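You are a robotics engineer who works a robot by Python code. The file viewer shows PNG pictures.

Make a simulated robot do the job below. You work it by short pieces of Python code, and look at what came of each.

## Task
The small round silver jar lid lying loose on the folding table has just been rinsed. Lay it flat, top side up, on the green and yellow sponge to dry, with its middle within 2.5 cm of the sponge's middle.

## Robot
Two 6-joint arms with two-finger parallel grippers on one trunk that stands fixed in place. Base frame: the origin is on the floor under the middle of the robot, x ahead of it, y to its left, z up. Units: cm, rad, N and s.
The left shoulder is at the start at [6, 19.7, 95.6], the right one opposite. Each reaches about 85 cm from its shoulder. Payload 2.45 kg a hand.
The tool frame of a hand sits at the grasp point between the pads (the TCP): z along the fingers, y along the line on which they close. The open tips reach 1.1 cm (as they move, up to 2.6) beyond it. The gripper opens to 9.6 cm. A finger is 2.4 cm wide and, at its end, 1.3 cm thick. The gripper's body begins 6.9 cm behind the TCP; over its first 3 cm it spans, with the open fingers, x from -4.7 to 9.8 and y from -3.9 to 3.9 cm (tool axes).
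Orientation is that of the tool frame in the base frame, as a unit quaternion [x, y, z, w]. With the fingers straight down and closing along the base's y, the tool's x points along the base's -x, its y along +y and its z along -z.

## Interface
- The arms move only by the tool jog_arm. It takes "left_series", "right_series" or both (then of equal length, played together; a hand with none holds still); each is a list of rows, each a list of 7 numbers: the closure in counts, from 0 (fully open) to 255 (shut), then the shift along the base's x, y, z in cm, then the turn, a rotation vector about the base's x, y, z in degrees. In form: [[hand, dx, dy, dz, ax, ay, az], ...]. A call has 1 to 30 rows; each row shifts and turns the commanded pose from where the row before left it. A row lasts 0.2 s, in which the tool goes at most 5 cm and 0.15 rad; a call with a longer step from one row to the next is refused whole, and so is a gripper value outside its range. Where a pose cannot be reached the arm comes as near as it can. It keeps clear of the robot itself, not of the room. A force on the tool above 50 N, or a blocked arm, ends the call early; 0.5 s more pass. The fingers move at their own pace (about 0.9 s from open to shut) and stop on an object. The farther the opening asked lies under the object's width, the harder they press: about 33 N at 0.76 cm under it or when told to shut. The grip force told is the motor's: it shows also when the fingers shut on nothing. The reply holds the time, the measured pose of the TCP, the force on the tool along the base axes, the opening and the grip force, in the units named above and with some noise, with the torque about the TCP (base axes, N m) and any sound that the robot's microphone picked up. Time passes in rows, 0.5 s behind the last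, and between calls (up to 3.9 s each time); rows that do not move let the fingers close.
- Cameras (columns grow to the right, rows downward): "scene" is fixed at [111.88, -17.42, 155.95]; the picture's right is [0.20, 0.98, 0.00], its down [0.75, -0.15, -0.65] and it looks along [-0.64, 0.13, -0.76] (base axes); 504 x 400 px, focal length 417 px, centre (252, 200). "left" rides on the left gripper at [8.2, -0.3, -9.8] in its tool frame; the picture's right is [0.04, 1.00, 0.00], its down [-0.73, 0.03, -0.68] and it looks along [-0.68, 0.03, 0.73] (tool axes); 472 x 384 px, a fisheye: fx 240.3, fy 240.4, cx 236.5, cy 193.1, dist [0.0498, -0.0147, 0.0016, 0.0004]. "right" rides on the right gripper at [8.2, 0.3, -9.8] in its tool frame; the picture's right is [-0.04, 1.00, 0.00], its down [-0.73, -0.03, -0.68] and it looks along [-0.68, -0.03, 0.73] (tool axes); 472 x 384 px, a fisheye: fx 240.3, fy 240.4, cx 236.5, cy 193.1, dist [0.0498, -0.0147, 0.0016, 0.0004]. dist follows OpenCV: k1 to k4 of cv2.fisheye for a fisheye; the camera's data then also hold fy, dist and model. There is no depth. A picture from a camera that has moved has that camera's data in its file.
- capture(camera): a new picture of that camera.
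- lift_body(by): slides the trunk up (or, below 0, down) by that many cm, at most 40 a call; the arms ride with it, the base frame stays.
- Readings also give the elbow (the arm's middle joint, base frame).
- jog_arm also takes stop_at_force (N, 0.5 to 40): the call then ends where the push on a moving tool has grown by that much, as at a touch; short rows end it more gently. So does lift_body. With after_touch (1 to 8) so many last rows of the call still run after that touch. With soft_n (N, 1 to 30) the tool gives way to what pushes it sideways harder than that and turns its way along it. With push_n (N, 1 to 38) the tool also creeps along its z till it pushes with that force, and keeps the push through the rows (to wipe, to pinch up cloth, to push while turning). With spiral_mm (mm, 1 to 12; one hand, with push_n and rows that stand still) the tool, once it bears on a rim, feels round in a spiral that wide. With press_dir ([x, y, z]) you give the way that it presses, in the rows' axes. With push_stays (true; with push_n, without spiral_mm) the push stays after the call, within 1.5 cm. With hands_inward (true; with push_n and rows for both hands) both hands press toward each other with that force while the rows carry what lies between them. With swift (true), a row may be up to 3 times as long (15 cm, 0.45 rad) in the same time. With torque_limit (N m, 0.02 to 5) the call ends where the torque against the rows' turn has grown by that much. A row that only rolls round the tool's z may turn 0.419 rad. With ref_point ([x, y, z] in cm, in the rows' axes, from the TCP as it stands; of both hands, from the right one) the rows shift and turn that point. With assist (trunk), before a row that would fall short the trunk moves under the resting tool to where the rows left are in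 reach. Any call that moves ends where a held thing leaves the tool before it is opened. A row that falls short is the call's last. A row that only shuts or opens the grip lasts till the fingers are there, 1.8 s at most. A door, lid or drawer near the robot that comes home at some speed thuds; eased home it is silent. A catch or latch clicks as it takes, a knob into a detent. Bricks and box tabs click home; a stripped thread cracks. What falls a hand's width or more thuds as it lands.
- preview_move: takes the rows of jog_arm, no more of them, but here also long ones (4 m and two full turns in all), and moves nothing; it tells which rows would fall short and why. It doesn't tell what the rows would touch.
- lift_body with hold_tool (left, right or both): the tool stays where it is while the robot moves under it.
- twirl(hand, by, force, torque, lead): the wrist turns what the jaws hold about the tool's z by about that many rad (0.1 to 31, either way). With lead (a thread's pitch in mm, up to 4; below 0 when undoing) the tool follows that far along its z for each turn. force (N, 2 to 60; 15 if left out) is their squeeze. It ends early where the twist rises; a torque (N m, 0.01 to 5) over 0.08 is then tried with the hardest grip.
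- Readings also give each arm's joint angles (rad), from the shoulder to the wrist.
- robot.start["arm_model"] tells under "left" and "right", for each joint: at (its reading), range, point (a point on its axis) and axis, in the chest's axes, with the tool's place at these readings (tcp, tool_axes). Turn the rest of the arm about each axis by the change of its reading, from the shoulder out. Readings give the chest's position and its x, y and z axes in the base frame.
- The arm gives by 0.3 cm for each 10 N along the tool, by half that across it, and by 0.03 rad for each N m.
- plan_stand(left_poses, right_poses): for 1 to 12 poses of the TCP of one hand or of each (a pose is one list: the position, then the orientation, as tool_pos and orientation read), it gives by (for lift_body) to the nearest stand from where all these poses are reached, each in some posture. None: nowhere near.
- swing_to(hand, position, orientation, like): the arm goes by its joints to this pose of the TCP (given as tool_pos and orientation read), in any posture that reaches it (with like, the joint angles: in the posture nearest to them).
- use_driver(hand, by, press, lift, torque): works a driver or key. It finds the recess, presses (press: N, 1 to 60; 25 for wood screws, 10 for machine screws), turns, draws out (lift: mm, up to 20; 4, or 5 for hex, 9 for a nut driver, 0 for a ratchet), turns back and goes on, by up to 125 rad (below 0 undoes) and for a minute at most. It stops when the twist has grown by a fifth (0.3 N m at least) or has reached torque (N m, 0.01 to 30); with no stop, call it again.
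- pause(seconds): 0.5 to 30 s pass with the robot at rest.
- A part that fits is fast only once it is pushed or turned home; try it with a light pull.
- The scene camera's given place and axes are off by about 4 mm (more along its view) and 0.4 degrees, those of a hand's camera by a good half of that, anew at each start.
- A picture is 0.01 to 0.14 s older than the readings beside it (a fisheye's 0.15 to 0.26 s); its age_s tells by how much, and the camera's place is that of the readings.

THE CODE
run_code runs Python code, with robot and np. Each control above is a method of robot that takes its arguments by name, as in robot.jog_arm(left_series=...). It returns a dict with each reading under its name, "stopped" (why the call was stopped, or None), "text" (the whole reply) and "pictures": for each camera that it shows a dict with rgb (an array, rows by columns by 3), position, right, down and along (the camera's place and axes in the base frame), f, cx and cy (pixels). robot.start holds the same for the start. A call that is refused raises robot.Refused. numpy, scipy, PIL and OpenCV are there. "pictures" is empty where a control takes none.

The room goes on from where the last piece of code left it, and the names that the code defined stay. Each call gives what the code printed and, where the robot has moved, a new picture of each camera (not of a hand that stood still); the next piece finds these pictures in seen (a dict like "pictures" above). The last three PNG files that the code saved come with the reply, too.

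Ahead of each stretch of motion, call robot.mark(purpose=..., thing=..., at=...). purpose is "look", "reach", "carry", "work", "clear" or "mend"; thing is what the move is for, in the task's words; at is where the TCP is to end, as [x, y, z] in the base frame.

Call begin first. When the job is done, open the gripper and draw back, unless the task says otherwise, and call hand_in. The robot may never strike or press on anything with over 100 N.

Request:
begin()

```text
The code runs in /workdir/runs/start0.
t: 0.0
left_tool_pos: [52.48, 35.05, 105.15]
left_orientation: [0.0, 1.0, 0.001, 0.0]
left_contact_force: [0.3, 0.1, -0.1]
left_ft_torque: [-0.01, 0.04, 0.01]
left_width: 9.62
left_grasp_force: 0.1
left_joint angles: [0.075, 0.485, 0.0, 0.956, -0.351, 1.667, -0.115]
left_elbow: [24.55, 30.68, 121.45]
right_tool_pos: [34.54, -38.63, 97.75]
right_orientation: [0.0, 1.0, 0.0, 0.001]
right_contact_force: [0.7, 0.7, -0.2]
right_ft_torque: [-0.02, 0.0, -0.01]
right_width: 9.59
right_grasp_force: 0.1
right_joint angles: [0.318, -0.059, 0.0, 1.899, -0.356, 1.211, -0.206]
right_elbow: [7.52, -31.75, 126.98]
trunk travel left (down, up): [-43.1, 15.9]
chest position: [0.07, 0.03, 95.38]
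chest axes: [[1.0, 0.0004, -0.0005], [-0.0004, 1.0, 0.0], [0.0005, 0.0, 1.0]]
at 0 s; pictures: scene, right, left
```

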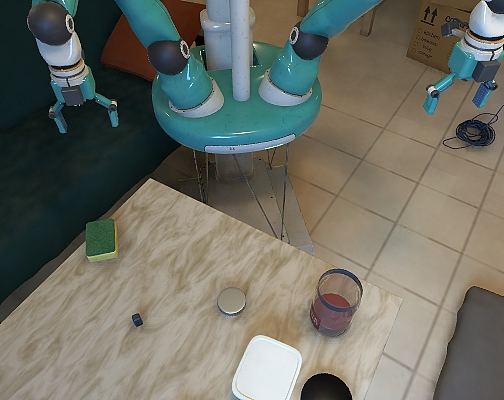

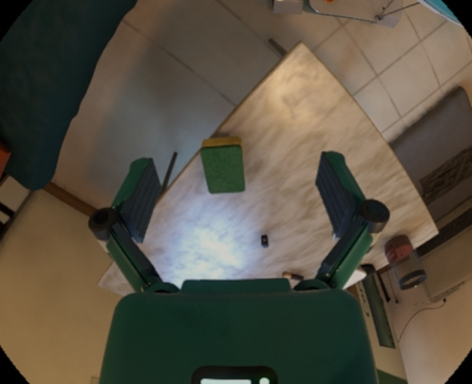

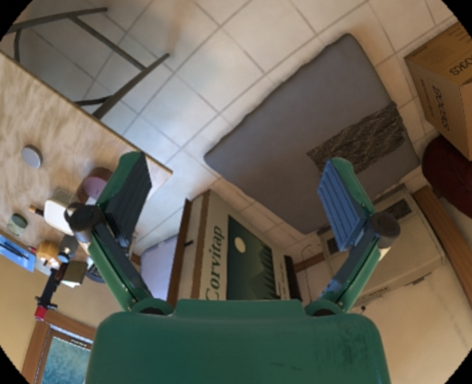

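```python
import cv2
from PIL import Image
S=robot.start
print(S.keys())
P=S['pictures']
for k,p in P.items():
    print(k,{a:b for a,b in p.items() if a!='rgb'})
    Image.fromarray(p['rgb']).resize((p['rgb'].shape[1]*3,p['rgb'].shape[0]*3),Image.LANCZOS).save(k+'.png')
print(S['arm_model'])
```

```text
dict_keys(['stopped', 'text', 't', 'left_tool_pos', 'left_orientation', 'left_contact_force', 'left_ft_torque', 'left_width', 'left_grasp_force', 'left_joint angles', 'left_elbow', 'right_tool_pos', 'right_orientation', 'right_contact_force', 'right_ft_torque', 'right_width', 'right_grasp_force', 'right_joint angles', 'right_elbow', 'trunk travel left (down, up)', 'chest position', 'chest axes', 'pictures', 'arm_model'])
scene {'position': array([111.88, -17.42, 155.95]), 'right': array([0.1988, 0.98  , 0.    ]), 'down': array([ 0.7463, -0.1514, -0.6481]), 'along': array([-0.6352,  0.1288, -0.7615]), 'f': 417.2, 'cx': 252.0, 'cy': 200.0, 'age_s': 0.033}
right {'position': array([ 26.32, -38.3 , 107.44]), 'right': array([ 3.870e-02,  9.992e-01, -6.000e-04]), 'down': array([ 0.7351, -0.0281,  0.6774]), 'along': array([ 0.6769, -0.0267, -0.7356]), 'f': 240.3, 'cx': 236.5, 'cy': 193.1, 'fy': 240.4, 'dist': array([ 0.0498, -0.0147,  0.0016,  0.0004]), 'model': 'fisheye', 'age_s': 0.176}
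left {'position': array([ 44.2 ,  34.72, 114.95]), 'right': array([-4.210e-02,  9.991e-01,  1.000e-04]), 'down': array([0.7335, 0.0308, 0.679 ]), 'along': array([ 0.6785,  0.0286, -0.7341]), 'f': 240.3, 'cx': 236.5, 'cy': 193.1, 'fy': 240.4, 'dist': array([ 0.0498, -0.0147,  0.0016,  0.0004]), 'model': 'fisheye', 'age_s': 0.245}
{'left': {'at': [0.07453, 0.48433, 0.0, 0.95644, -0.35064, 1.66714, -0.11467], 'range': [[-2.25147, 2.25147], [-1.46608, 2.05949], [0.0, 0.0], [0.03491, 2.56563], [-2.86234, 2.86234], [-2.00713, 2.00713], [-3.00197, 3.00197]], 'point': [[5.96, 14.3, -14.7], [5.95, 19.72, 0.15], [10.61, 23.09, 8.38], [24.62, 30.62, 25.96], [33.18, 32.84, 30.16], [52.36, 35.05, 32.04], [52.36, 35.05, 25.04]], 'axis': [[-0.0005, 0.3429, 0.9394], [-0.0744, 0.9368, -0.342], [0.0, 0.0, 0.0], [-0.0744, 0.9368, -0.342], [-0.9888, -0.1139, -0.0969], [-0.1144, 0.9934, -0.0001], [-0.0007, 0.0001, 1.0]], 'slides': [False, False, False, False, False, False, False], 'tcp': [52.37, 35.04, 9.88], 'tool_axes': [[-1.0, 0.0, -0.0007], [0.0, 1.0, -0.0001], [0.0007, -0.0001, -1.0]]}, 'right': {'at': [0.3173, -0.05917, 0.0, 1.89822, -0.35535, 1.21108, -0.20682], 'range': [[-2.25147, 2.25147], [-1.46608, 2.05949], [0.0, 0.0], [0.03491, 2.56563], [-2.86234, 2.86234], [-2.00713, 2.00713], [-3.00197, 3.00197]], 'point': [[5.96, -14.3, -14.7], [5.95, -19.72, 0.15], [5.38, -22.98, 9.63], [7.42, -31.71, 31.58], [16.68, -34.91, 31.48], [34.45, -38.63, 24.66], [34.45, -38.63, 17.66]], 'axis': [[0.0005, 0.3429, -0.9394], [0.3119, 0.8925, 0.3259], [0.0, 0.0, 0.0], [0.3119, 0.8925, 0.3259], [0.9163, -0.1918, -0.3516], [0.205, 0.9788, 0.0002], [0.0005, 0.0001, -1.0]], 'slides': [False, False, False, False, False, False, False], 'tcp': [34.46, -38.63, 2.5], 'tool_axes': [[-1.0, -0.0004, -0.0005], [-0.0004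, 1.0, 0.0001], [0.0005, 0.0001, -1.0]]}}
at 0 s; pictures: scene.png, right.png, left.png
```

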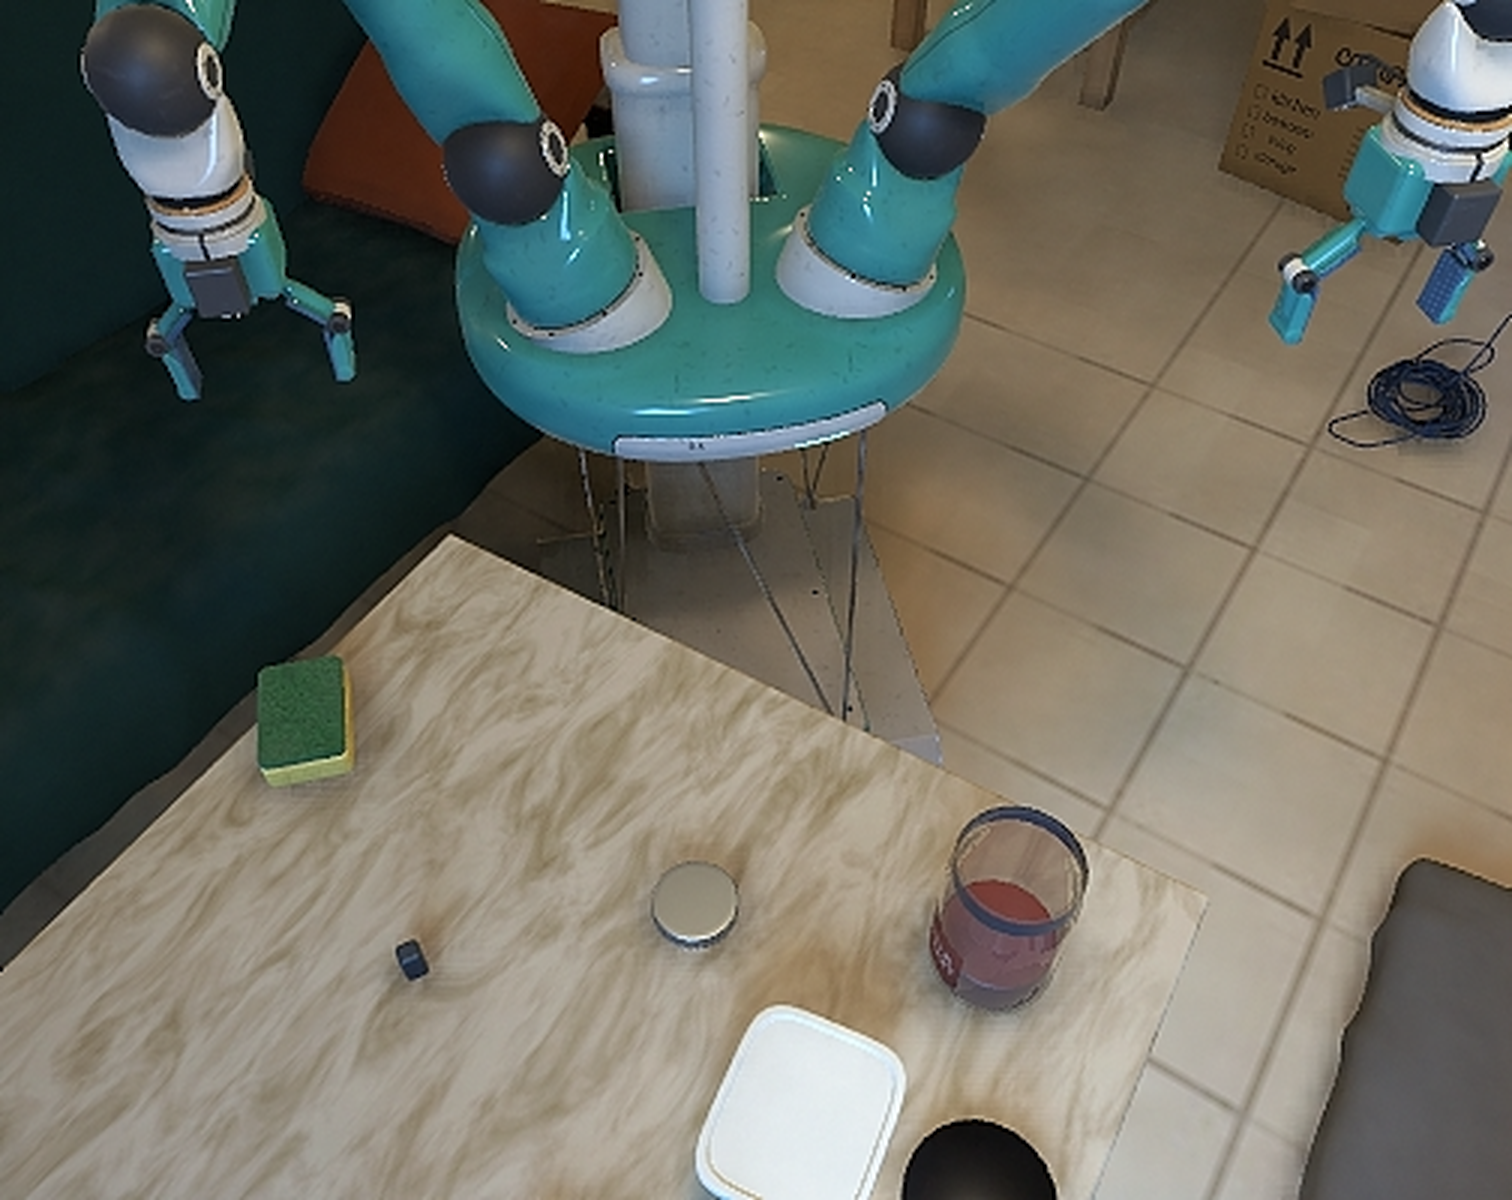

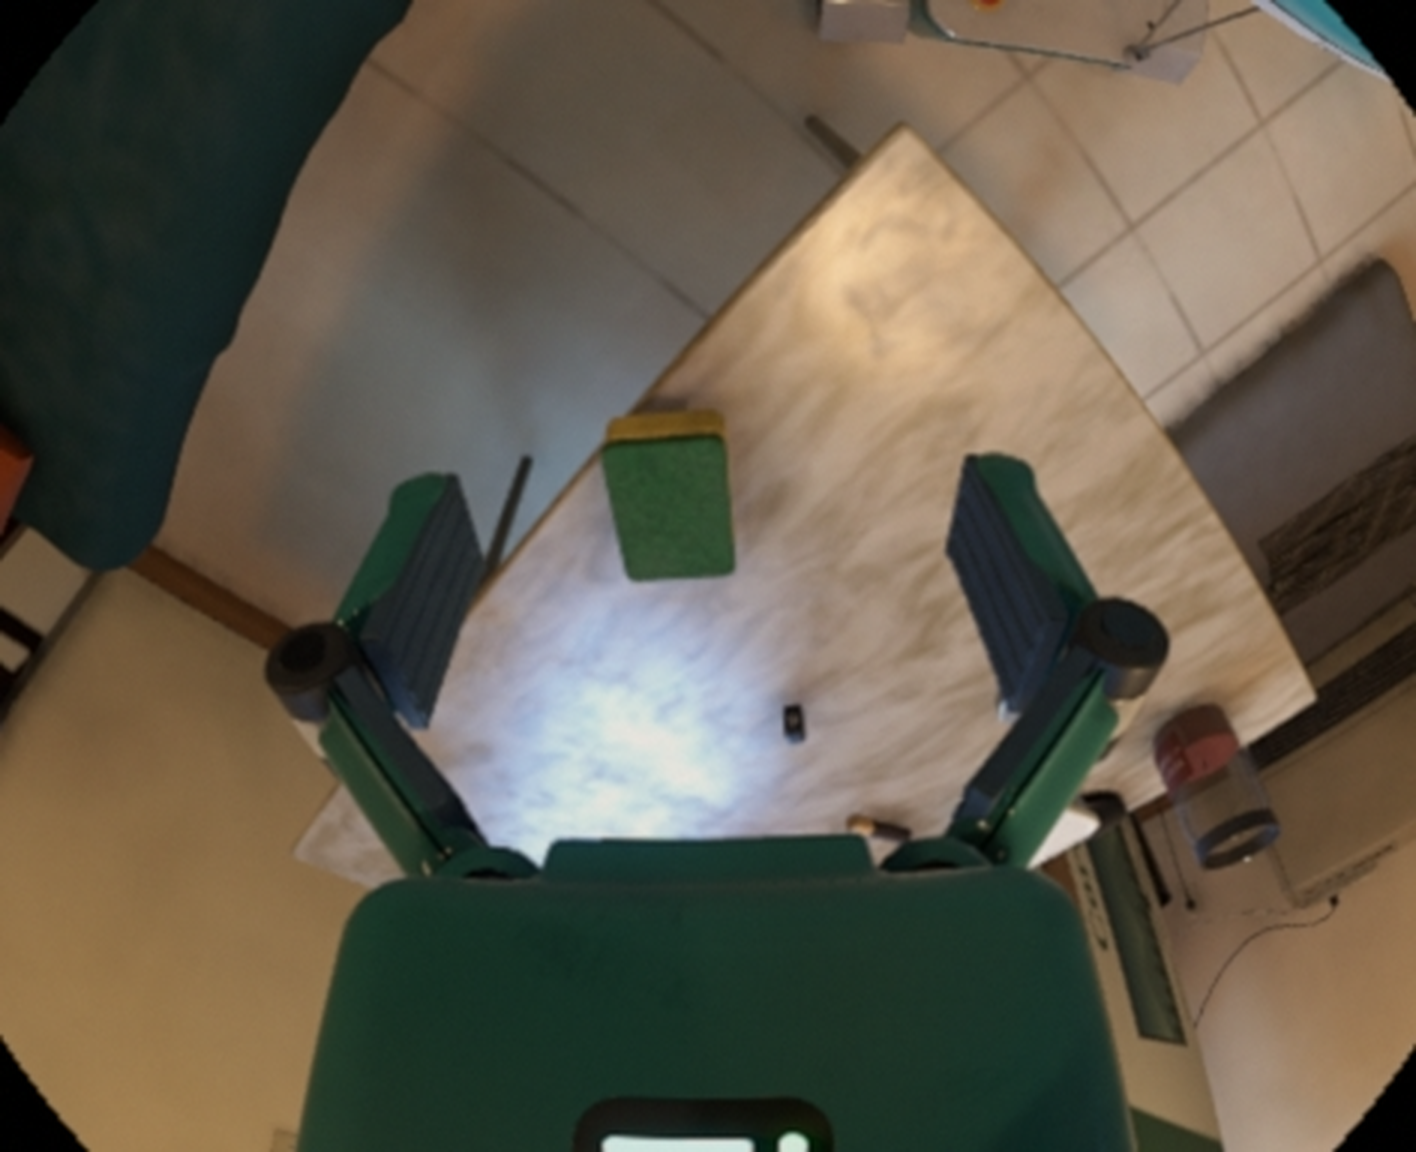

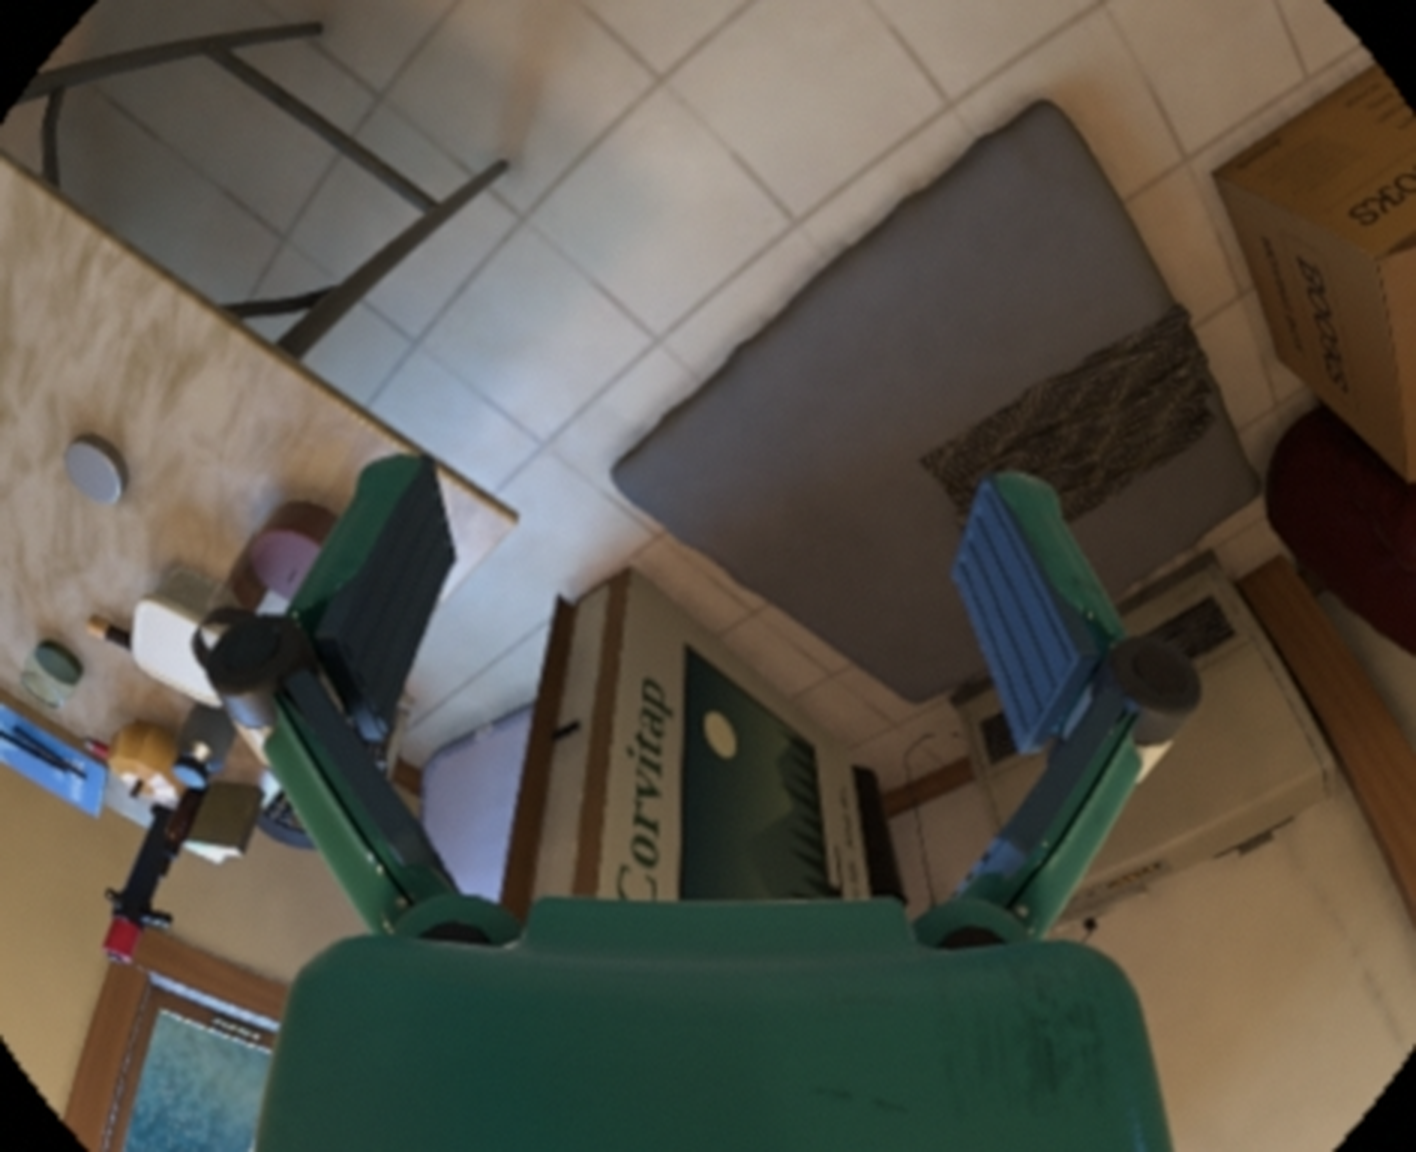

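```python
def ray(p,u,v):
    if p.get('model')=='fisheye':
        K=np.array([[p['f'],0,p['cx']],[0,p['fy'],p['cy']],[0,0,1]])
        xd=(u-p['cx'])/p['f']; yd=(v-p['cy'])/p['fy']
        td=np.hypot(xd,yd); k=p['dist']; t=td
        for i in range(30):
            t=td/(1+k[0]*t**2+k[1]*t**4+k[2]*t**6+k[3]*t**8)
        d=np.array([np.sin(t)*xd/td,np.sin(t)*yd/td,np.cos(t)])
    else:
        d=np.array([(u-p['cx'])/p['f'],(v-p['cy'])/p['f'],1])
    w=d[0]*np.array(p['right'])+d[1]*np.array(p['down'])+d[2]*np.array(p['along'])
    return np.array(p['position'],float),w/np.linalg.norm(w)
def proj(p,X):
    d=np.array(X,float)-p['position']
    x,y,z=d@p['right'],d@p['down'],d@p['along']
    if p.get('model')=='fisheye':
        r=np.hypot(x,y); t=np.arctan2(r,z);k=p['dist']
        td=t*(1+k[0]*t**2+k[1]*t**4+k[2]*t**6+k[3]*t**8)
        return np.array([p['cx']+p['f']*td*x/r,p['cy']+p['fy']*td*y/r]).T
    return np.array([p['cx']+p['f']*x/z,p['cy']+p['f']*y/z]).T
def tri(*rs):
    A=np.zeros((3,3));b=np.zeros(3)
    for o,d in rs:
        M=np.eye(3)-np.outer(d,d);A+=M;b+=M@o
    X=np.linalg.solve(A,b)
    return X.round(2),[round(float(np.linalg.norm(np.cross(X-o,d))),2) for o,d in rs]
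def onz(r,z):
    o,d=r; return o+d*(z-o[2])/d[2]
def r3(c,u,v): return ray(P[c],u/3-0.5,v/3-0.5)
print('corner1',tri(r3('scene',451,535),r3('right',905,124)))
print('corner2',tri(r3('scene',1208,897),r3('right',1314,698),r3('left',517,519)))
print('lid',tri(r3('scene',695,901),r3('left',93,471)))
print('small',tri(r3('scene',412,958),r3('right',793,722)))
print('sponge',tri(r3('scene',302,713),r3('right',670,510)))
for a,b in [((258,670),(602,446)),((343,656),(724,434)),((347,755),(736,573)),((259,771),(630,581))]:
    print(tri(r3('scene',*a),r3('right',*b)))
def crop(p,box,s,name):
    im=Image.fromarray(p['rgb']).crop(box); im.resize((im.width*s,im.height*s),Image.BICUBIC).save(name)
crop(P['scene'],(205,275,260,330),16,'a.png')
crop(P['left'],(8,132,58,182),16,'b.png')
crop(P['scene'],(75,210,130,270),14,'c.png')
```

```text
corner1 (array([ 30.23, -29.49,  73.67]), [0.44, 0.44])
corner2 (array([76.93, 22.11, 73.31]), [0.68, 0.46, 0.45])
lid (array([ 70.63, -13.91,  75.76]), [0.49, 0.49])
small (array([ 71.01, -33.53,  74.91]), [0.28, 0.28])
sponge (array([ 49.58, -41.16,  76.35]), [0.28, 0.28])
(array([ 45.06, -44.37,  76.92]), [0.11, 0.11])
(array([ 44.76, -38.07,  76.64]), [0.33, 0.33])
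(array([ 54.28, -37.68,  76.37]), [0.28, 0.28])
(array([ 54.52, -43.97,  76.55]), [0.18, 0.18])
at 0 s; pictures: a.png, b.png, c.png
```

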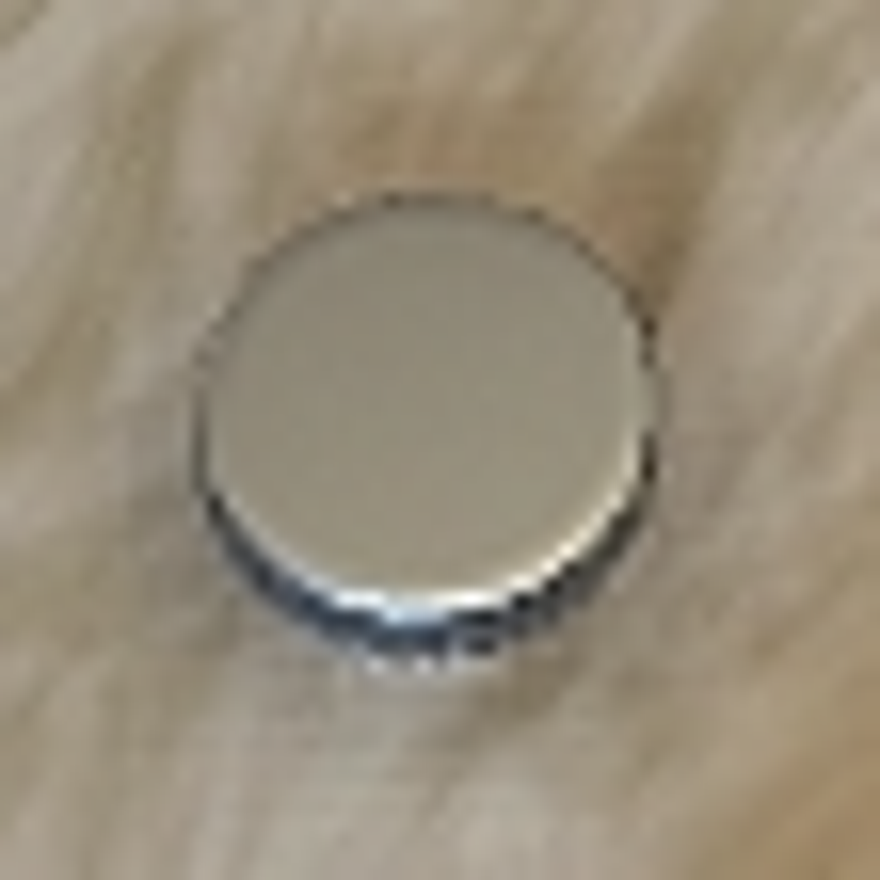

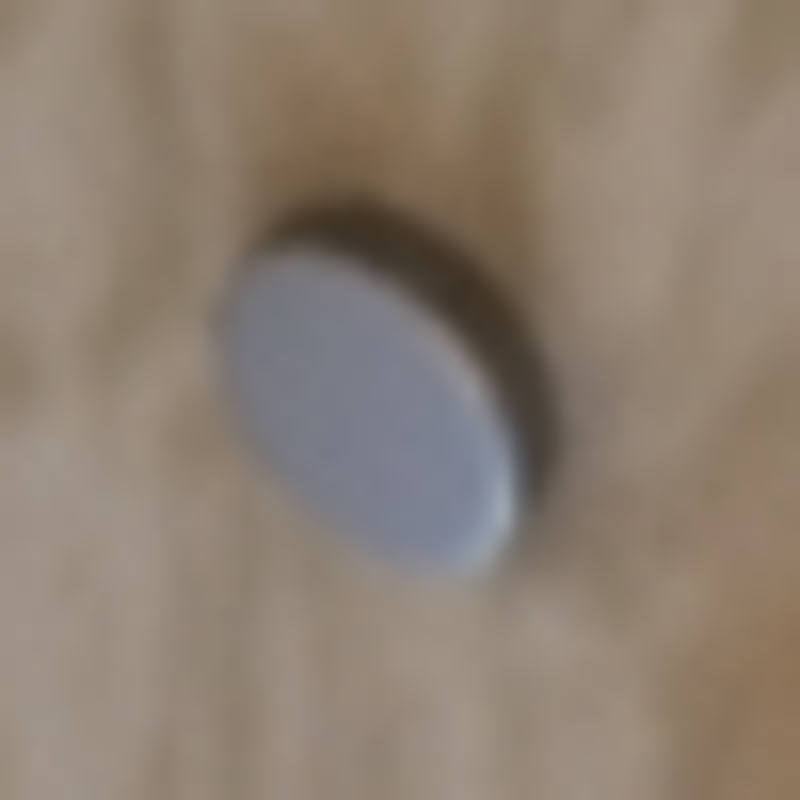

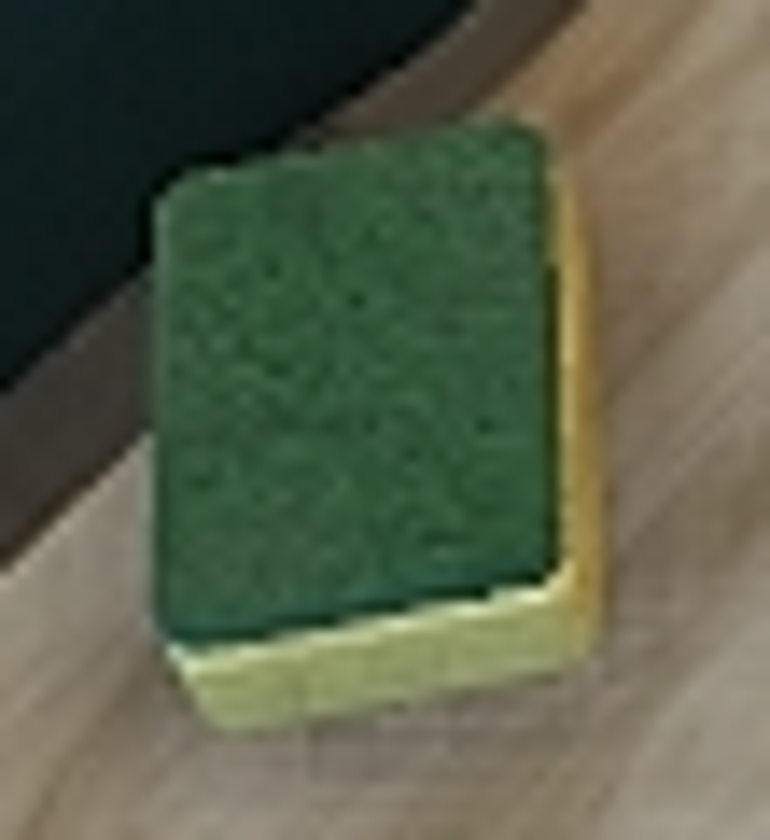

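```python
from scipy.spatial.transform import Rotation as Rot
for z in (74.6,75,75.5): print(z,onz(ray(P['scene'],205+428/16-.5,275+405/16-.5),z),onz(ray(P['left'],8+372/16-.5,132+413/16-.5),z))
print('box',tri(r3('scene',775,1010),r3('left',143,603)))
for uv in [(775,1008),(905,1060),(700,1170)]: print(onz(r3('scene',*uv),83))
print('jar',tri(r3('scene',1019,870),r3('right',1238,840)))
q0=Rot.from_quat([0,1,0,0])
for tilt in (0,5,10,15,20):
    q=(Rot.from_rotvec([0,-np.radians(tilt),0])*q0)
    print(tilt,q.as_matrix()[:,2].round(2))
    r=robot.plan_stand(right_poses=[[71,-13.9,76]+list(q.as_quat()),[70,-13.9,84]+list(q.as_quat()),[49.6,-41.1,79]+list(q.as_quat())])
    print(r['text'])
    r=robot.preview_move(right_series=[[0,68-34.54,-13.9+38.63,86-97.75,0,-tilt,0],[0,3,0,-10,0,0,0],[0,0,0,8,0,0,0],[0,-21.4,-27.2,0,0,0,0],[0,0,0,-5,0,0,0]])
    print(r['text'])
```

```text
74.6 [ 70.47160458 -13.52919721  74.6       ] [ 71.42056757 -15.93203657  74.6       ]
75 [ 70.67521071 -13.54832839  75.        ] [ 71.15072304 -15.42990982  75.        ]
75.5 [ 70.92971836 -13.57224236  75.5       ] [ 70.81341737 -14.80225137  75.5       ]
box (array([ 81.12, -10.61,  80.21]), [0.64, 0.64])
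[ 82.60717741 -10.41538728  83.        ]
[87.16856594 -3.62997312 83.        ]
[ 90.78358268 -16.38304259  83.        ]
jar (array([78.39,  5.69, 85.94]), [0.33, 0.33])
0 [ 0.  0. -1.]
by: None
right hand would fall short: row 1, 2, 3, 4 (row 1: the arm is stretched; short by 1.4 cm and 0.0 rad; another posture of the arm reaches the last pose; with assist the robot looks for a place from which the rows are in reach)
5 [ 0.09  0.   -1.  ]
by: None
right hand would fall short: row 2, 3 (row 2: the arm is stretched; short by 3.5 cm and 0.0 rad; another posture of the arm reaches the last pose; with assist the robot looks for a place from which the rows are in reach)
10 [ 0.17  0.   -0.98]
by: None
every row is in reach
15 [ 0.26  0.   -0.97]
by: None
every row is in reach
20 [ 0.34  0.   -0.94]
by: 0.0
every row is in reach
at 0 s; pictures: scene
```

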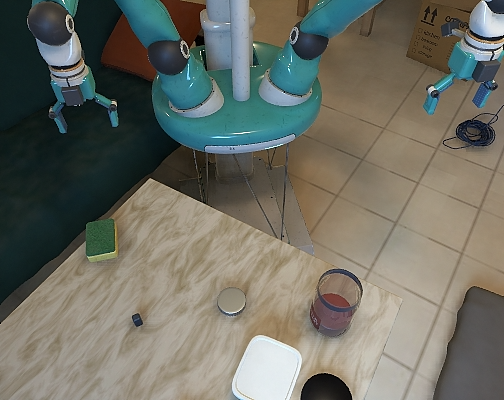

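```python
def ease(n):
    s=(1-np.cos(np.linspace(0,np.pi,n+1)))/2
    return s
def line(d,n,g0,g1=None,rot=(0,0,0)):
    g1=g0 if g1 is None else g1
    s=ease(n);ds=np.diff(s)
    return [[float(round(g0+(g1-g0)*s[i+1]))]+[float(x) for x in np.array(d)*ds[i]]+[float(x) for x in np.array(rot)*ds[i]] for i in range(n)]
pre=np.array([68.4,-13.9,83.0])
robot.mark(purpose='reach',thing='silver jar lid',at=[70.3,-13.9,76.2])
r=robot.jog_arm(right_series=line(pre-np.array(S['right_tool_pos']),16,0,30,(0,-15,0)))
print(r['text'])
```

```text
t: 4.2
left_tool_pos: [52.61, 35.09, 105.06]
left_orientation: [0.0, 1.0, 0.001, -0.001]
left_contact_force: [-1.0, 0.0, 0.3]
left_ft_torque: [0.03, -0.03, 0.04]
left_width: 9.62
left_grasp_force: 0.0
left_joint angles: [0.075, 0.487, 0.0, 0.953, -0.351, 1.669, -0.115]
left_elbow: [24.72, 30.72, 121.27]
right_tool_pos: [68.46, -13.82, 83.11]
right_orientation: [0.0, 0.992, 0.001, 0.129]
right_contact_force: [0.4, 0.7, -0.3]
right_ft_torque: [0.01, -0.03, -0.03]
right_width: 8.41
right_grasp_force: 0.0
right_joint angles: [-0.15, 0.991, 0.0, 1.011, -0.459, 0.97, 0.335]
right_elbow: [35.46, -20.84, 111.33]
right joints allow a turn about the tool's z of: [2.618, -3.316]
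trunk travel left (down, up): [-43.1, 15.9]
chest position: [0.09, 0.03, 95.38]
chest axes: [[1.0, 0.0003, -0.0008], [-0.0003, 1.0, 0.0], [0.0008, 0.0, 1.0]]
at 4 s; pictures: scene, right
```

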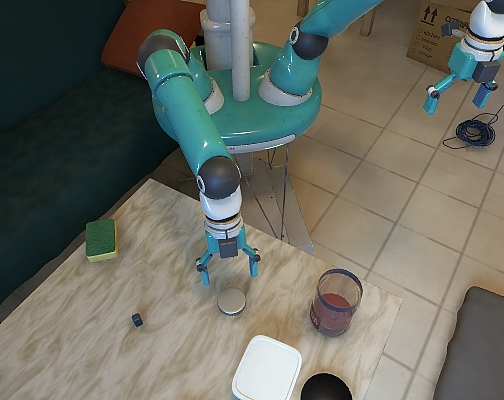

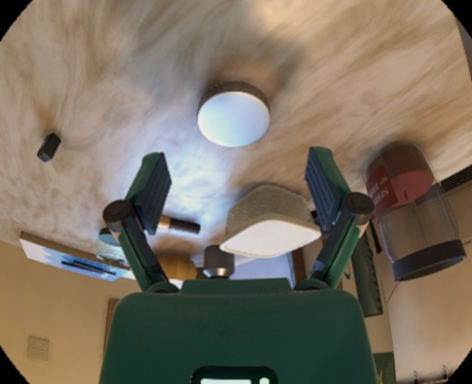

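```python
Q=dict(seen); R1=r
print({a:b for a,b in Q['right'].items() if a!='rgb'})
crop(Q['right'],(184,68,284,158),10,'a.png')
crop(Q['scene'],(180,230,280,330),10,'b.png')
crop(Q['right'],(0,0,472,384),3,'c.png')
```

```text
{'position': array([ 57.93, -13.54,  90.55]), 'right': array([0.039 , 0.9992, 0.0109]), 'down': array([ 0.5362, -0.0301,  0.8436]), 'along': array([ 0.8432, -0.0271, -0.5369]), 'f': 240.3, 'cx': 236.5, 'cy': 193.1, 'fy': 240.4, 'dist': array([ 0.0498, -0.0147,  0.0016,  0.0004]), 'model': 'fisheye', 'age_s': 0.173}
at 4 s; pictures: a.png, b.png, c.png
```

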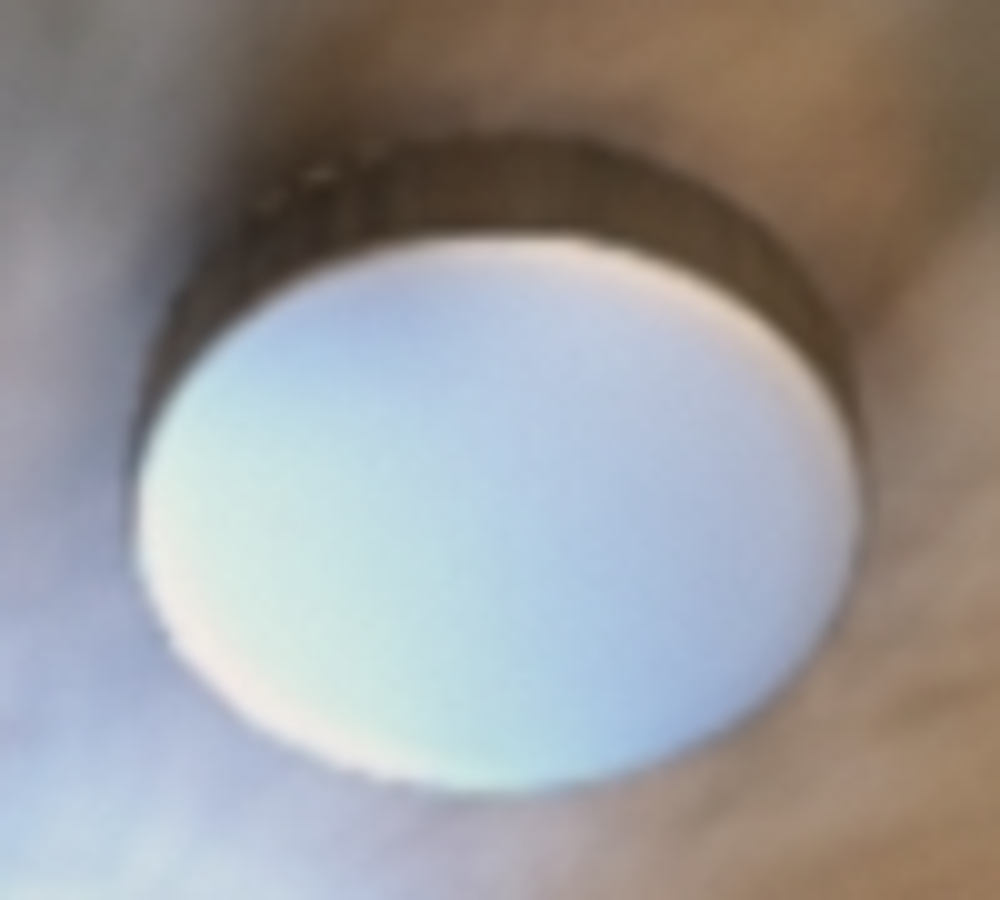

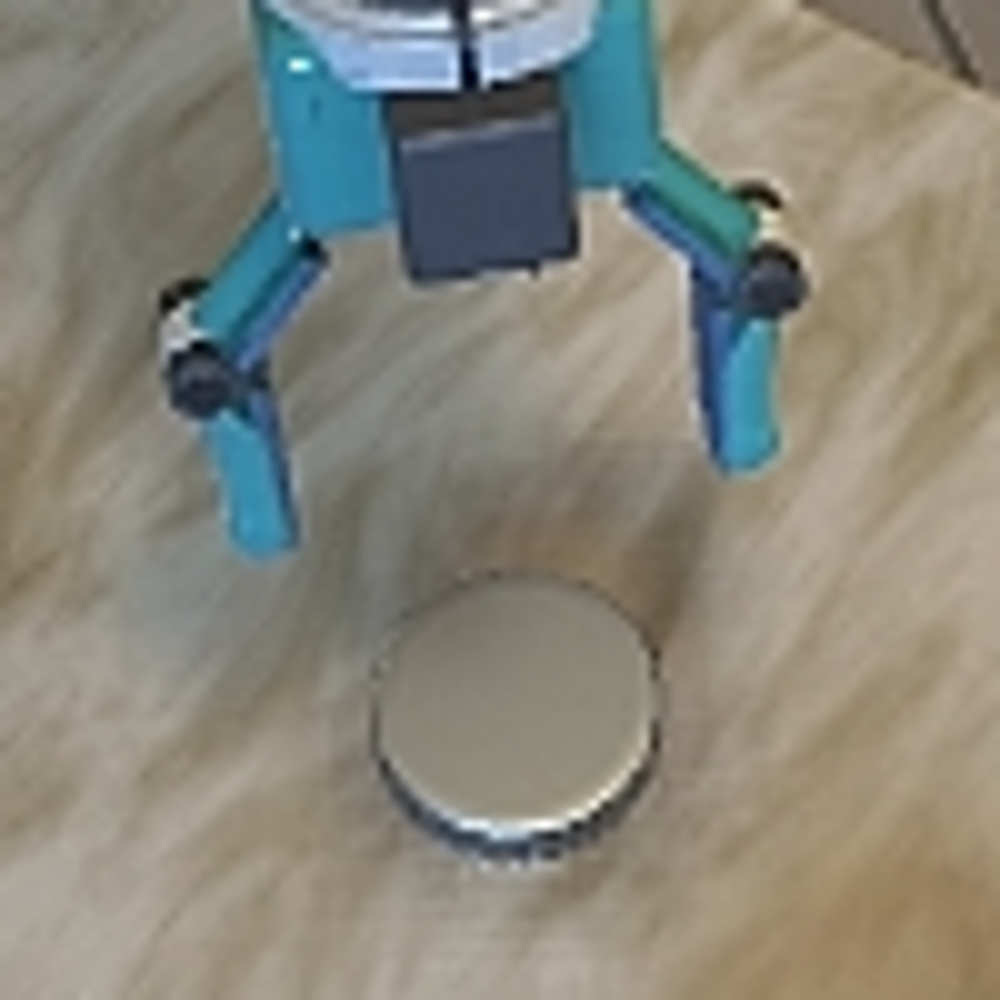

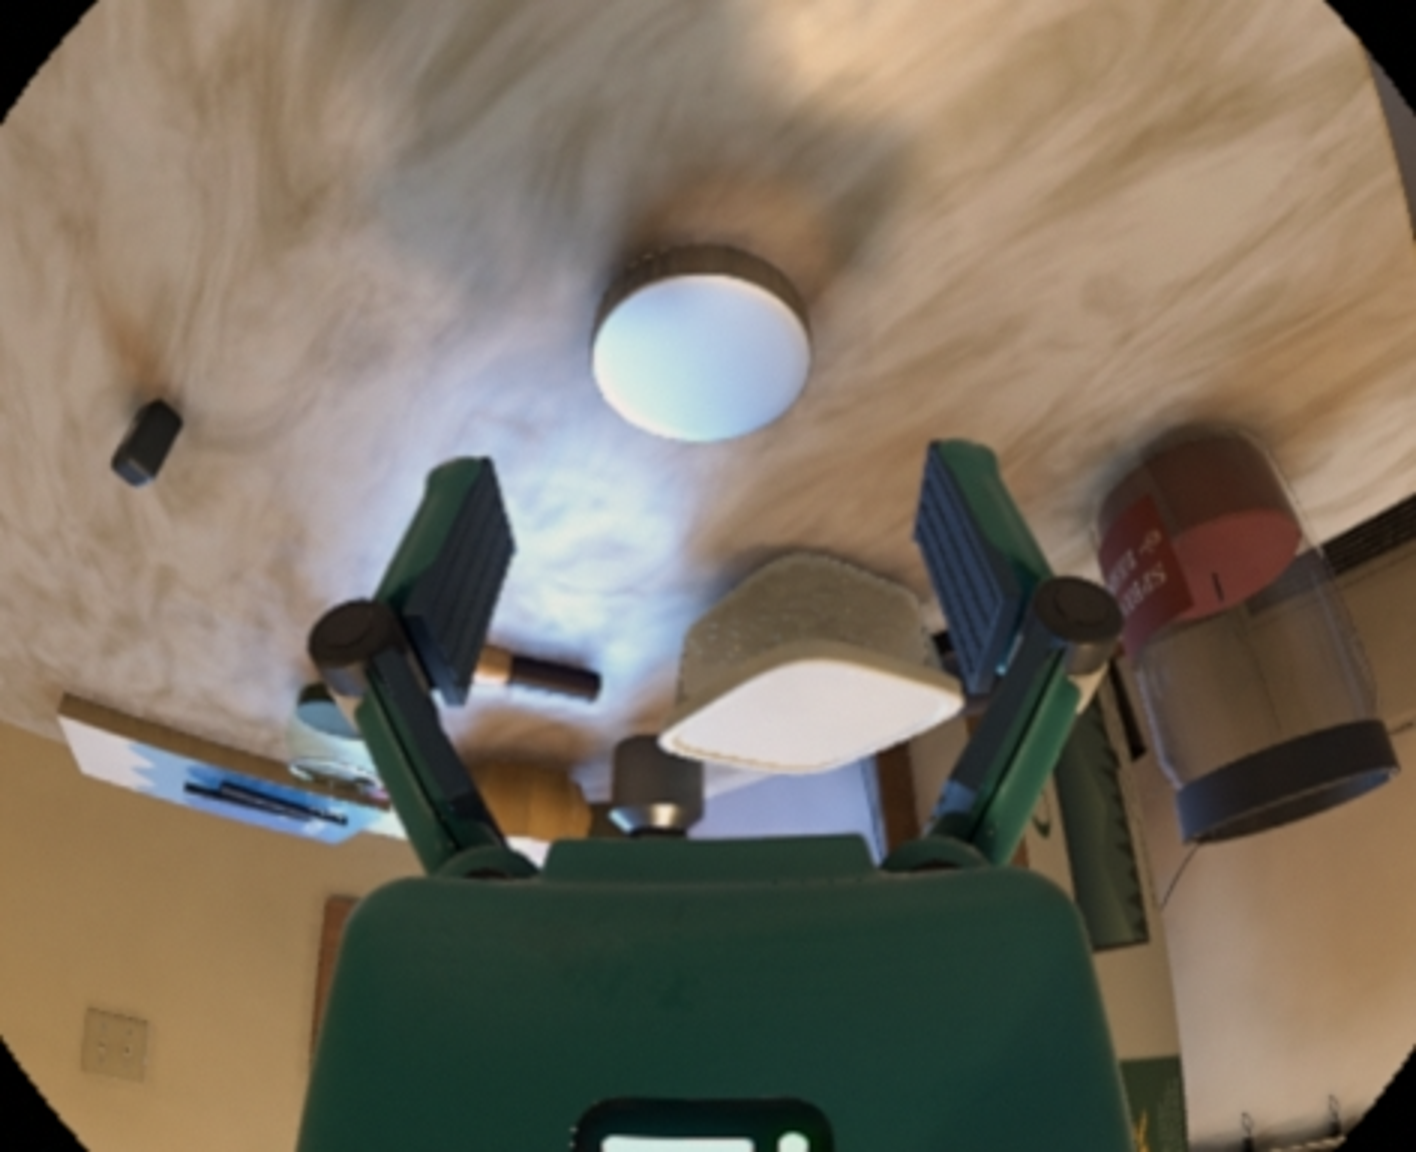

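```python
from scipy.optimize import least_squares
top=[(136,520),(160,425),(230,330),(350,257),(500,232),(620,245),(750,312),(830,410),(862,520),(820,650),(700,745),(500,797),(350,770),(230,705),(160,615)]
bot=[(500,130),(600,140),(700,180),(790,255),(300,175),(200,265)]
stop=[(428,192),(300,230),(215,330),(195,420),(230,520),(320,597),(420,622),(530,595),(620,510),(660,400),(625,285),(540,215)]
def circ(pts):
    pts=np.array(pts)[:,:2]
    f=least_squares(lambda c:np.linalg.norm(pts-c[:2],axis=1)-c[2],[*pts.mean(0),3])
    return f.x.round(2),np.abs(f.fun).max().round(2)
rr=lambda u,v:ray(Q['right'],184+u/10-.5,68+v/10-.5)
for z in (74.4,74.7,75,75.3,75.6):
    print(z,circ([onz(rr(*p),z) for p in top]),circ([onz(ray(P['scene'],205+u/16-.5,275+v/16-.5),z) for u,v in stop]))
c,_=circ([onz(rr(*p),75) for p in top])
for z in (73.4,73.6,73.8,74):
    print(z,[round(np.linalg.norm(onz(rr(*p),z)[:2]-c[:2]),2) for p in bot])
# finger tips in tool frame
def tool_pt(p,rd,u,v,y):
    o,d=ray(p,u/3-.5,v/3-.5); M=Rot.from_quat(rd['right_orientation']).as_matrix()
    o=M.T@(o-np.array(rd['right_tool_pos'])); d=M.T@d
    return (o+d*(y-o[1])/d[1]).round(2)
for u,v,s in [(490,458,-1),(515,545,-1),(932,442,1),(915,535,1)]: print(tool_pt(Q['right'],R1,u,v,s*8.41/2))
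for u,v,s in [(456,475,-1),(486,565,-1),(967,456,1),(946,548,1)]: print(tool_pt(P['right'],S,u,v,s*9.6/2))
M=Rot.from_quat(R1['right_orientation']).as_matrix()
for y in (-4.2,4.2):
    for x in(-1.2,1.2):
        X=np.array(R1['right_tool_pos'])+M@np.array([x,y,1.6]); print(x,y,(proj(Q['scene'],X)+.5-[180,230])*10,(proj(Q['right'],X)+.5)*3)
# table plane by texture between two right-hand views
def ortho(p,z,xs,ys):
    X,Y=np.meshgrid(xs,ys,indexing='ij');uv=proj(p,np.c_[X.ravel(),Y.ravel(),np.full(X.size,z)]).astype(np.float32)
    g=cv2.cvtColor(p['rgb'],cv2.COLOR_RGB2GRAY).astype(np.float32)
    o=cv2.remap(g,uv[:,0].reshape(X.shape),uv[:,1].reshape(X.shape),cv2.INTER_LINEAR)
    return cv2.GaussianBlur(o,(0,0),2)-cv2.GaussianBlur(o,(0,0),10)
for nm,pa,xs,ys in [('right0',P['right'],np.arange(58,68,.1),np.arange(-31,-22,.1)),('scene',P['scene'],np.arange(62,76,.1),np.arange(-28,-20,.1)),('scene',P['scene'],np.arange(63,73,.1),np.arange(-8,-1,.1))]:
  for z in (73,73.4,73.8,74.2):
    a=ortho(pa,z,xs,ys);b=ortho(Q['right'],z,xs,ys)
    m=cv2.matchTemplate(a,b[14:-14,14:-14],cv2.TM_CCOEFF_NORMED);i=np.unravel_index(m.argmax(),m.shape)
    print(nm,z,m.max().round(2),(np.array(i)-14)/10)
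```

```text
74.4 (array([ 71.75, -14.17,   3.18]), np.float64(0.07)) (array([ 70.3 , -13.51,   3.1 ]), np.float64(0.07))
74.7 (array([ 71.49, -14.16,   3.12]), np.float64(0.06)) (array([ 70.46, -13.53,   3.09]), np.float64(0.07))
75 (array([ 71.24, -14.15,   3.06]), np.float64(0.06)) (array([ 70.61, -13.54,   3.08]), np.float64(0.07))
75.3 (array([ 70.98, -14.13,   3.  ]), np.float64(0.06)) (array([ 70.76, -13.55,   3.06]), np.float64(0.07))
75.6 (array([ 70.72, -14.12,   2.94]), np.float64(0.06)) (array([ 70.92, -13.57,   3.05]), np.float64(0.07))
73.4 [np.float64(3.04), np.float64(3.06), np.float64(3.05), np.float64(3.05), np.float64(3.08), np.float64(3.05)]
73.6 [np.float64(3.16), np.float64(3.17), np.float64(3.15), np.float64(3.11), np.float64(3.18), np.float64(3.11)]
73.8 [np.float64(3.28), np.float64(3.29), np.float64(3.25), np.float64(3.18), np.float64(3.28), np.float64(3.17)]
74 [np.float64(3.4), np.float64(3.4), np.float64(3.35), np.float64(3.25), np.float64(3.38), np.float64(3.24)]
[ 1.2  -4.2   1.39]
[-1.02 -4.2   1.48]
[1.09 4.2  1.63]
[-1.25  4.2   1.68]
[ 1.01 -4.8   1.31]
[-1.36 -4.8   1.41]
[1.09 4.8  1.28]
[-1.2   4.8   1.35]
-1.2 -4.2 [276.98564191 553.97876711] [518.13082957 547.52729518]
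1.2 -4.2 [264.58845304 468.98716529] [492.79070541 452.2899586 ]
-1.2 4.2 [691.55548233 479.3732504 ] [915.92319133 535.65099111]
1.2 4.2 [669.94769651 397.12581701] [932.85797665 437.69784277]
right0 73 0.55 [-0.6  1.1]
right0 73.4 0.6 [-0.9  0.8]
right0 73.8 0.59 [-1.3  0.5]
right0 74.2 0.57 [-1.4 -0.2]
scene 73 0.84 [-1.3  1. ]
scene 73.4 0.88 [-0.8  0.8]
scene 73.8 0.9 [-0.4  0.6]
scene 74.2 0.85 [0.1 0.3]
scene 73 0.98 [-1.1  0.3]
scene 73.4 0.98 [-0.7  0.5]
scene 73.8 0.99 [-0.3  0.6]
scene 74.2 0.98 [0.2 0.7]
at 4 s; pictures: none, as the robot has not moved
```

```python
views={'s':P['scene'],'r0':P['right'],'r1':Q['right'],'l':P['left']}
def masked(k,uv):
    u,v=uv
    if k=='s': return not(10<u<494 and 10<v<390)
    if not(15<u<457 and 15<v<265): return True
    if v>138 and (80<u<180 or 298<u<400): return True
    return False
obs=[]  # (on table?, {view:uv})
z0=73.7
for x in np.arange(36,82,4.):
  for y in np.arange(-48,14,4.):
    X=np.array([x,y,z0]);us=proj(views['s'],X)
    if masked('s',us): continue
    poly=np.array([[451,535],[1208,897],[1085,1200],[0,1200],[0,970]],np.float32)/3
    if cv2.pointPolygonTest(poly,(float(us[0]),float(us[1])),True)<14: continue
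    if np.hypot(x-71,y+14)<7.5 or np.hypot(x-49,y+41)<9 or np.hypot(x-76,y-6)<11 or (x>76 and y>-20) or np.hypot(x-71,y+33.5)<5: continue
    xs=x+np.arange(-45,46)*.1;ys=y+np.arange(-45,46)*.1
    a=ortho(views['s'],z0,xs,ys);o={'s':us}
    for k in ('r0','r1','l'):
        if masked(k,proj(views[k],X)): continue
        b=ortho(views[k],z0,xs,ys)
        m=cv2.matchTemplate(b,a[20:-20,20:-20],cv2.TM_CCOEFF_NORMED);i=np.array(np.unravel_index(m.argmax(),m.shape))
        if m.max()>.8 and 0<i.min() and i.max()<40: o[k]=proj(views[k],X+np.r_[(i-20)/10,0])
    if len(o)>1: obs.append((True,o,X))
t3=lambda u,v:np.array([u/3-.5,v/3-.5])
obs.append((True,{'s':t3(451,535),'r0':t3(905,124)},np.array([30.2,-29.5,z0])))
obs.append((True,{'s':t3(1208,897),'r0':t3(1314,698),'l':t3(517,521)},np.array([77,22,z0])))
obs.append((False,{'s':proj(views['s'],[70.61,-13.54,75]),'r1':proj(views['r1'],[71.24,-14.15,75]),'l':np.array([8+372/16-.5,132+413/16-.5])},np.array([71,-14,75.])))
obs.append((False,{'s':t3(302,713),'r0':t3(673,512)},np.array([49.6,-41,76.6])))
print(len(obs),{k:sum(k in o[1] for o in obs) for k in views})
def adj(p,e):
    B=np.c_[p['right'],p['down'],p['along']];B2=B@Rot.from_rotvec(np.radians(e[3:])).as_matrix()
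    q=dict(p);q['position']=p['position']+B@e[:3];q['right'],q['down'],q['along']=B2.T;return q
def fun(v,off):
    V={'s':adj(views['s'],v[0:6]),'r0':adj(views['r0'],v[6:12]),'r1':adj(views['r1'],v[6:12]+v[19:25]),'l':adj(views['l'],v[12:18])}
    res=list(v[0:6]/[.3,.3,.5,.3,.3,.3])+list(v[6:18]/.2)+list(v[19:25]/[.07,.07,.07,.1,.1,.1])
    pts=v[25:].reshape(-1,3)
    for (t,o,_),X in zip(obs,pts):
        if t: res.append((X[2]-v[18])/.02)
        for k,uv in o.items(): res+=list((proj(V[k],X)-uv-off)/(.7 if k!='r1' else 1.3))
    return np.array(res)
for off in (0,.5):
    v0=np.r_[np.zeros(18),z0,np.zeros(6),np.concatenate([o[2] for o in obs])]
    f=least_squares(fun,v0,loss='soft_l1',args=(off,),max_nfev=30)
    sd=np.sqrt(np.diag(np.linalg.inv(f.jac.T@f.jac)))
    print(off,f.cost,f.x[:25].round(2),'sd table',sd[18].round(2),'lid, sponge',f.x[-6:].round(2),sd[-6:].round(2))
```

```text
40 {'s': 40, 'r0': 22, 'r1': 12, 'l': 13}
0 12.044235861001578 [-1.600e-01 -6.000e-02  2.500e-01 -3.000e-02 -2.800e-01 -1.600e-01
 -2.000e-02  3.000e-02 -5.200e-01 -4.700e-01  1.600e-01  1.700e-01
  7.000e-02  0.000e+00  2.300e-01 -1.000e-01  1.900e-01  2.000e-01
  7.413e+01 -0.000e+00 -4.000e-02  0.000e+00  3.000e-02  2.000e-02
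 -0.000e+00] sd table 0.29 lid, sponge [ 70.75 -14.07  75.56  49.89 -41.24  76.74] [0.31 0.21 0.31 0.3  0.23 0.33]
0.5 10.990054147867738 [-1.600e-01 -6.000e-02  2.000e-01  1.000e-02 -3.100e-01 -1.600e-01
 -1.000e-02  5.000e-02 -4.500e-01 -3.800e-01  9.000e-02  1.800e-01
  6.000e-02 -1.000e-02  2.100e-01 -8.000e-02  1.600e-01  2.200e-01
  7.411e+01  0.000e+00 -4.000e-02 -0.000e+00  3.000e-02  2.000e-02
  0.000e+00] sd table 0.28 lid, sponge [ 70.82 -14.03  75.55  49.96 -41.2   76.72] [0.29 0.2  0.3  0.29 0.23 0.32]
at 4 s; pictures: none, as the robot has not moved
```

```python
robot.mark(purpose='reach',thing='silver jar lid',at=[70.5,-14.05,76.65])
r=robot.jog_arm(right_series=line([2.05,-0.2,-6.43],8,30,45),stop_at_force=5)
R2=r
print(r['text'])
```

```text
t: 7.7
left_tool_pos: [52.62, 35.09, 105.05]
left_orientation: [0.0, 1.0, 0.001, -0.001]
left_contact_force: [-0.3, -0.1, -0.4]
left_ft_torque: [0.0, -0.01, 0.01]
left_width: 9.62
left_grasp_force: 0.1
left_joint angles: [0.075, 0.487, 0.0, 0.955, -0.351, 1.669, -0.115]
left_elbow: [24.34, 30.62, 121.29]
right_tool_pos: [70.37, -14.21, 76.73]
right_orientation: [0.0, 0.991, 0.001, 0.13]
right_contact_force: [-0.3, -0.8, 0.0]
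right_ft_torque: [0.02, 0.03, 0.03]
right_width: 7.79
right_grasp_force: 0.1
right_joint angles: [-0.105, 1.143, 0.0, 0.906, -0.469, 0.908, 0.316]
right_elbow: [38.11, -19.82, 106.69]
right joints allow a turn about the tool's z of: [2.618, -3.316]
trunk travel left (down, up): [-43.1, 15.9]
chest position: [0.1, 0.03, 95.38]
chest axes: [[1.0, 0.0001, -0.0009], [-0.0001, 1.0, 0.0], [0.0009, 0.0, 1.0]]
at 8 s; pictures: scene, right
```

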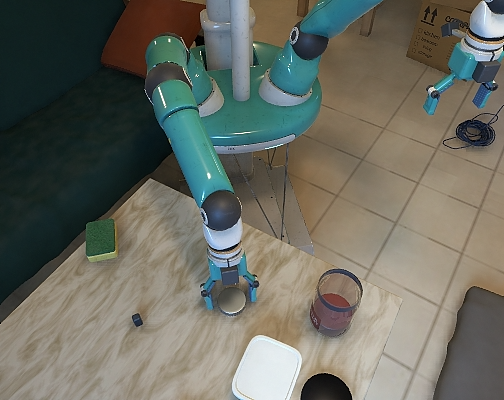

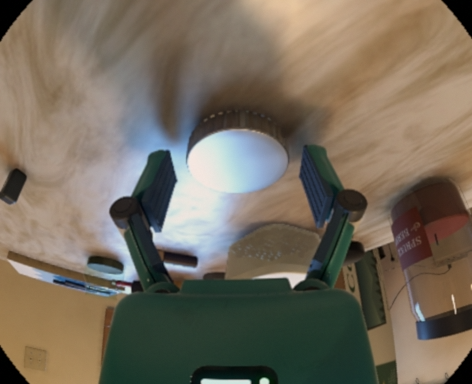

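```python
Q2=dict(seen)
crop(Q2['right'],(138,90,338,220),6,'a.png')
crop(Q2['scene'],(190,255,270,335),12,'b.png')
```

```text
at 8 s; pictures: a.png, b.png
```

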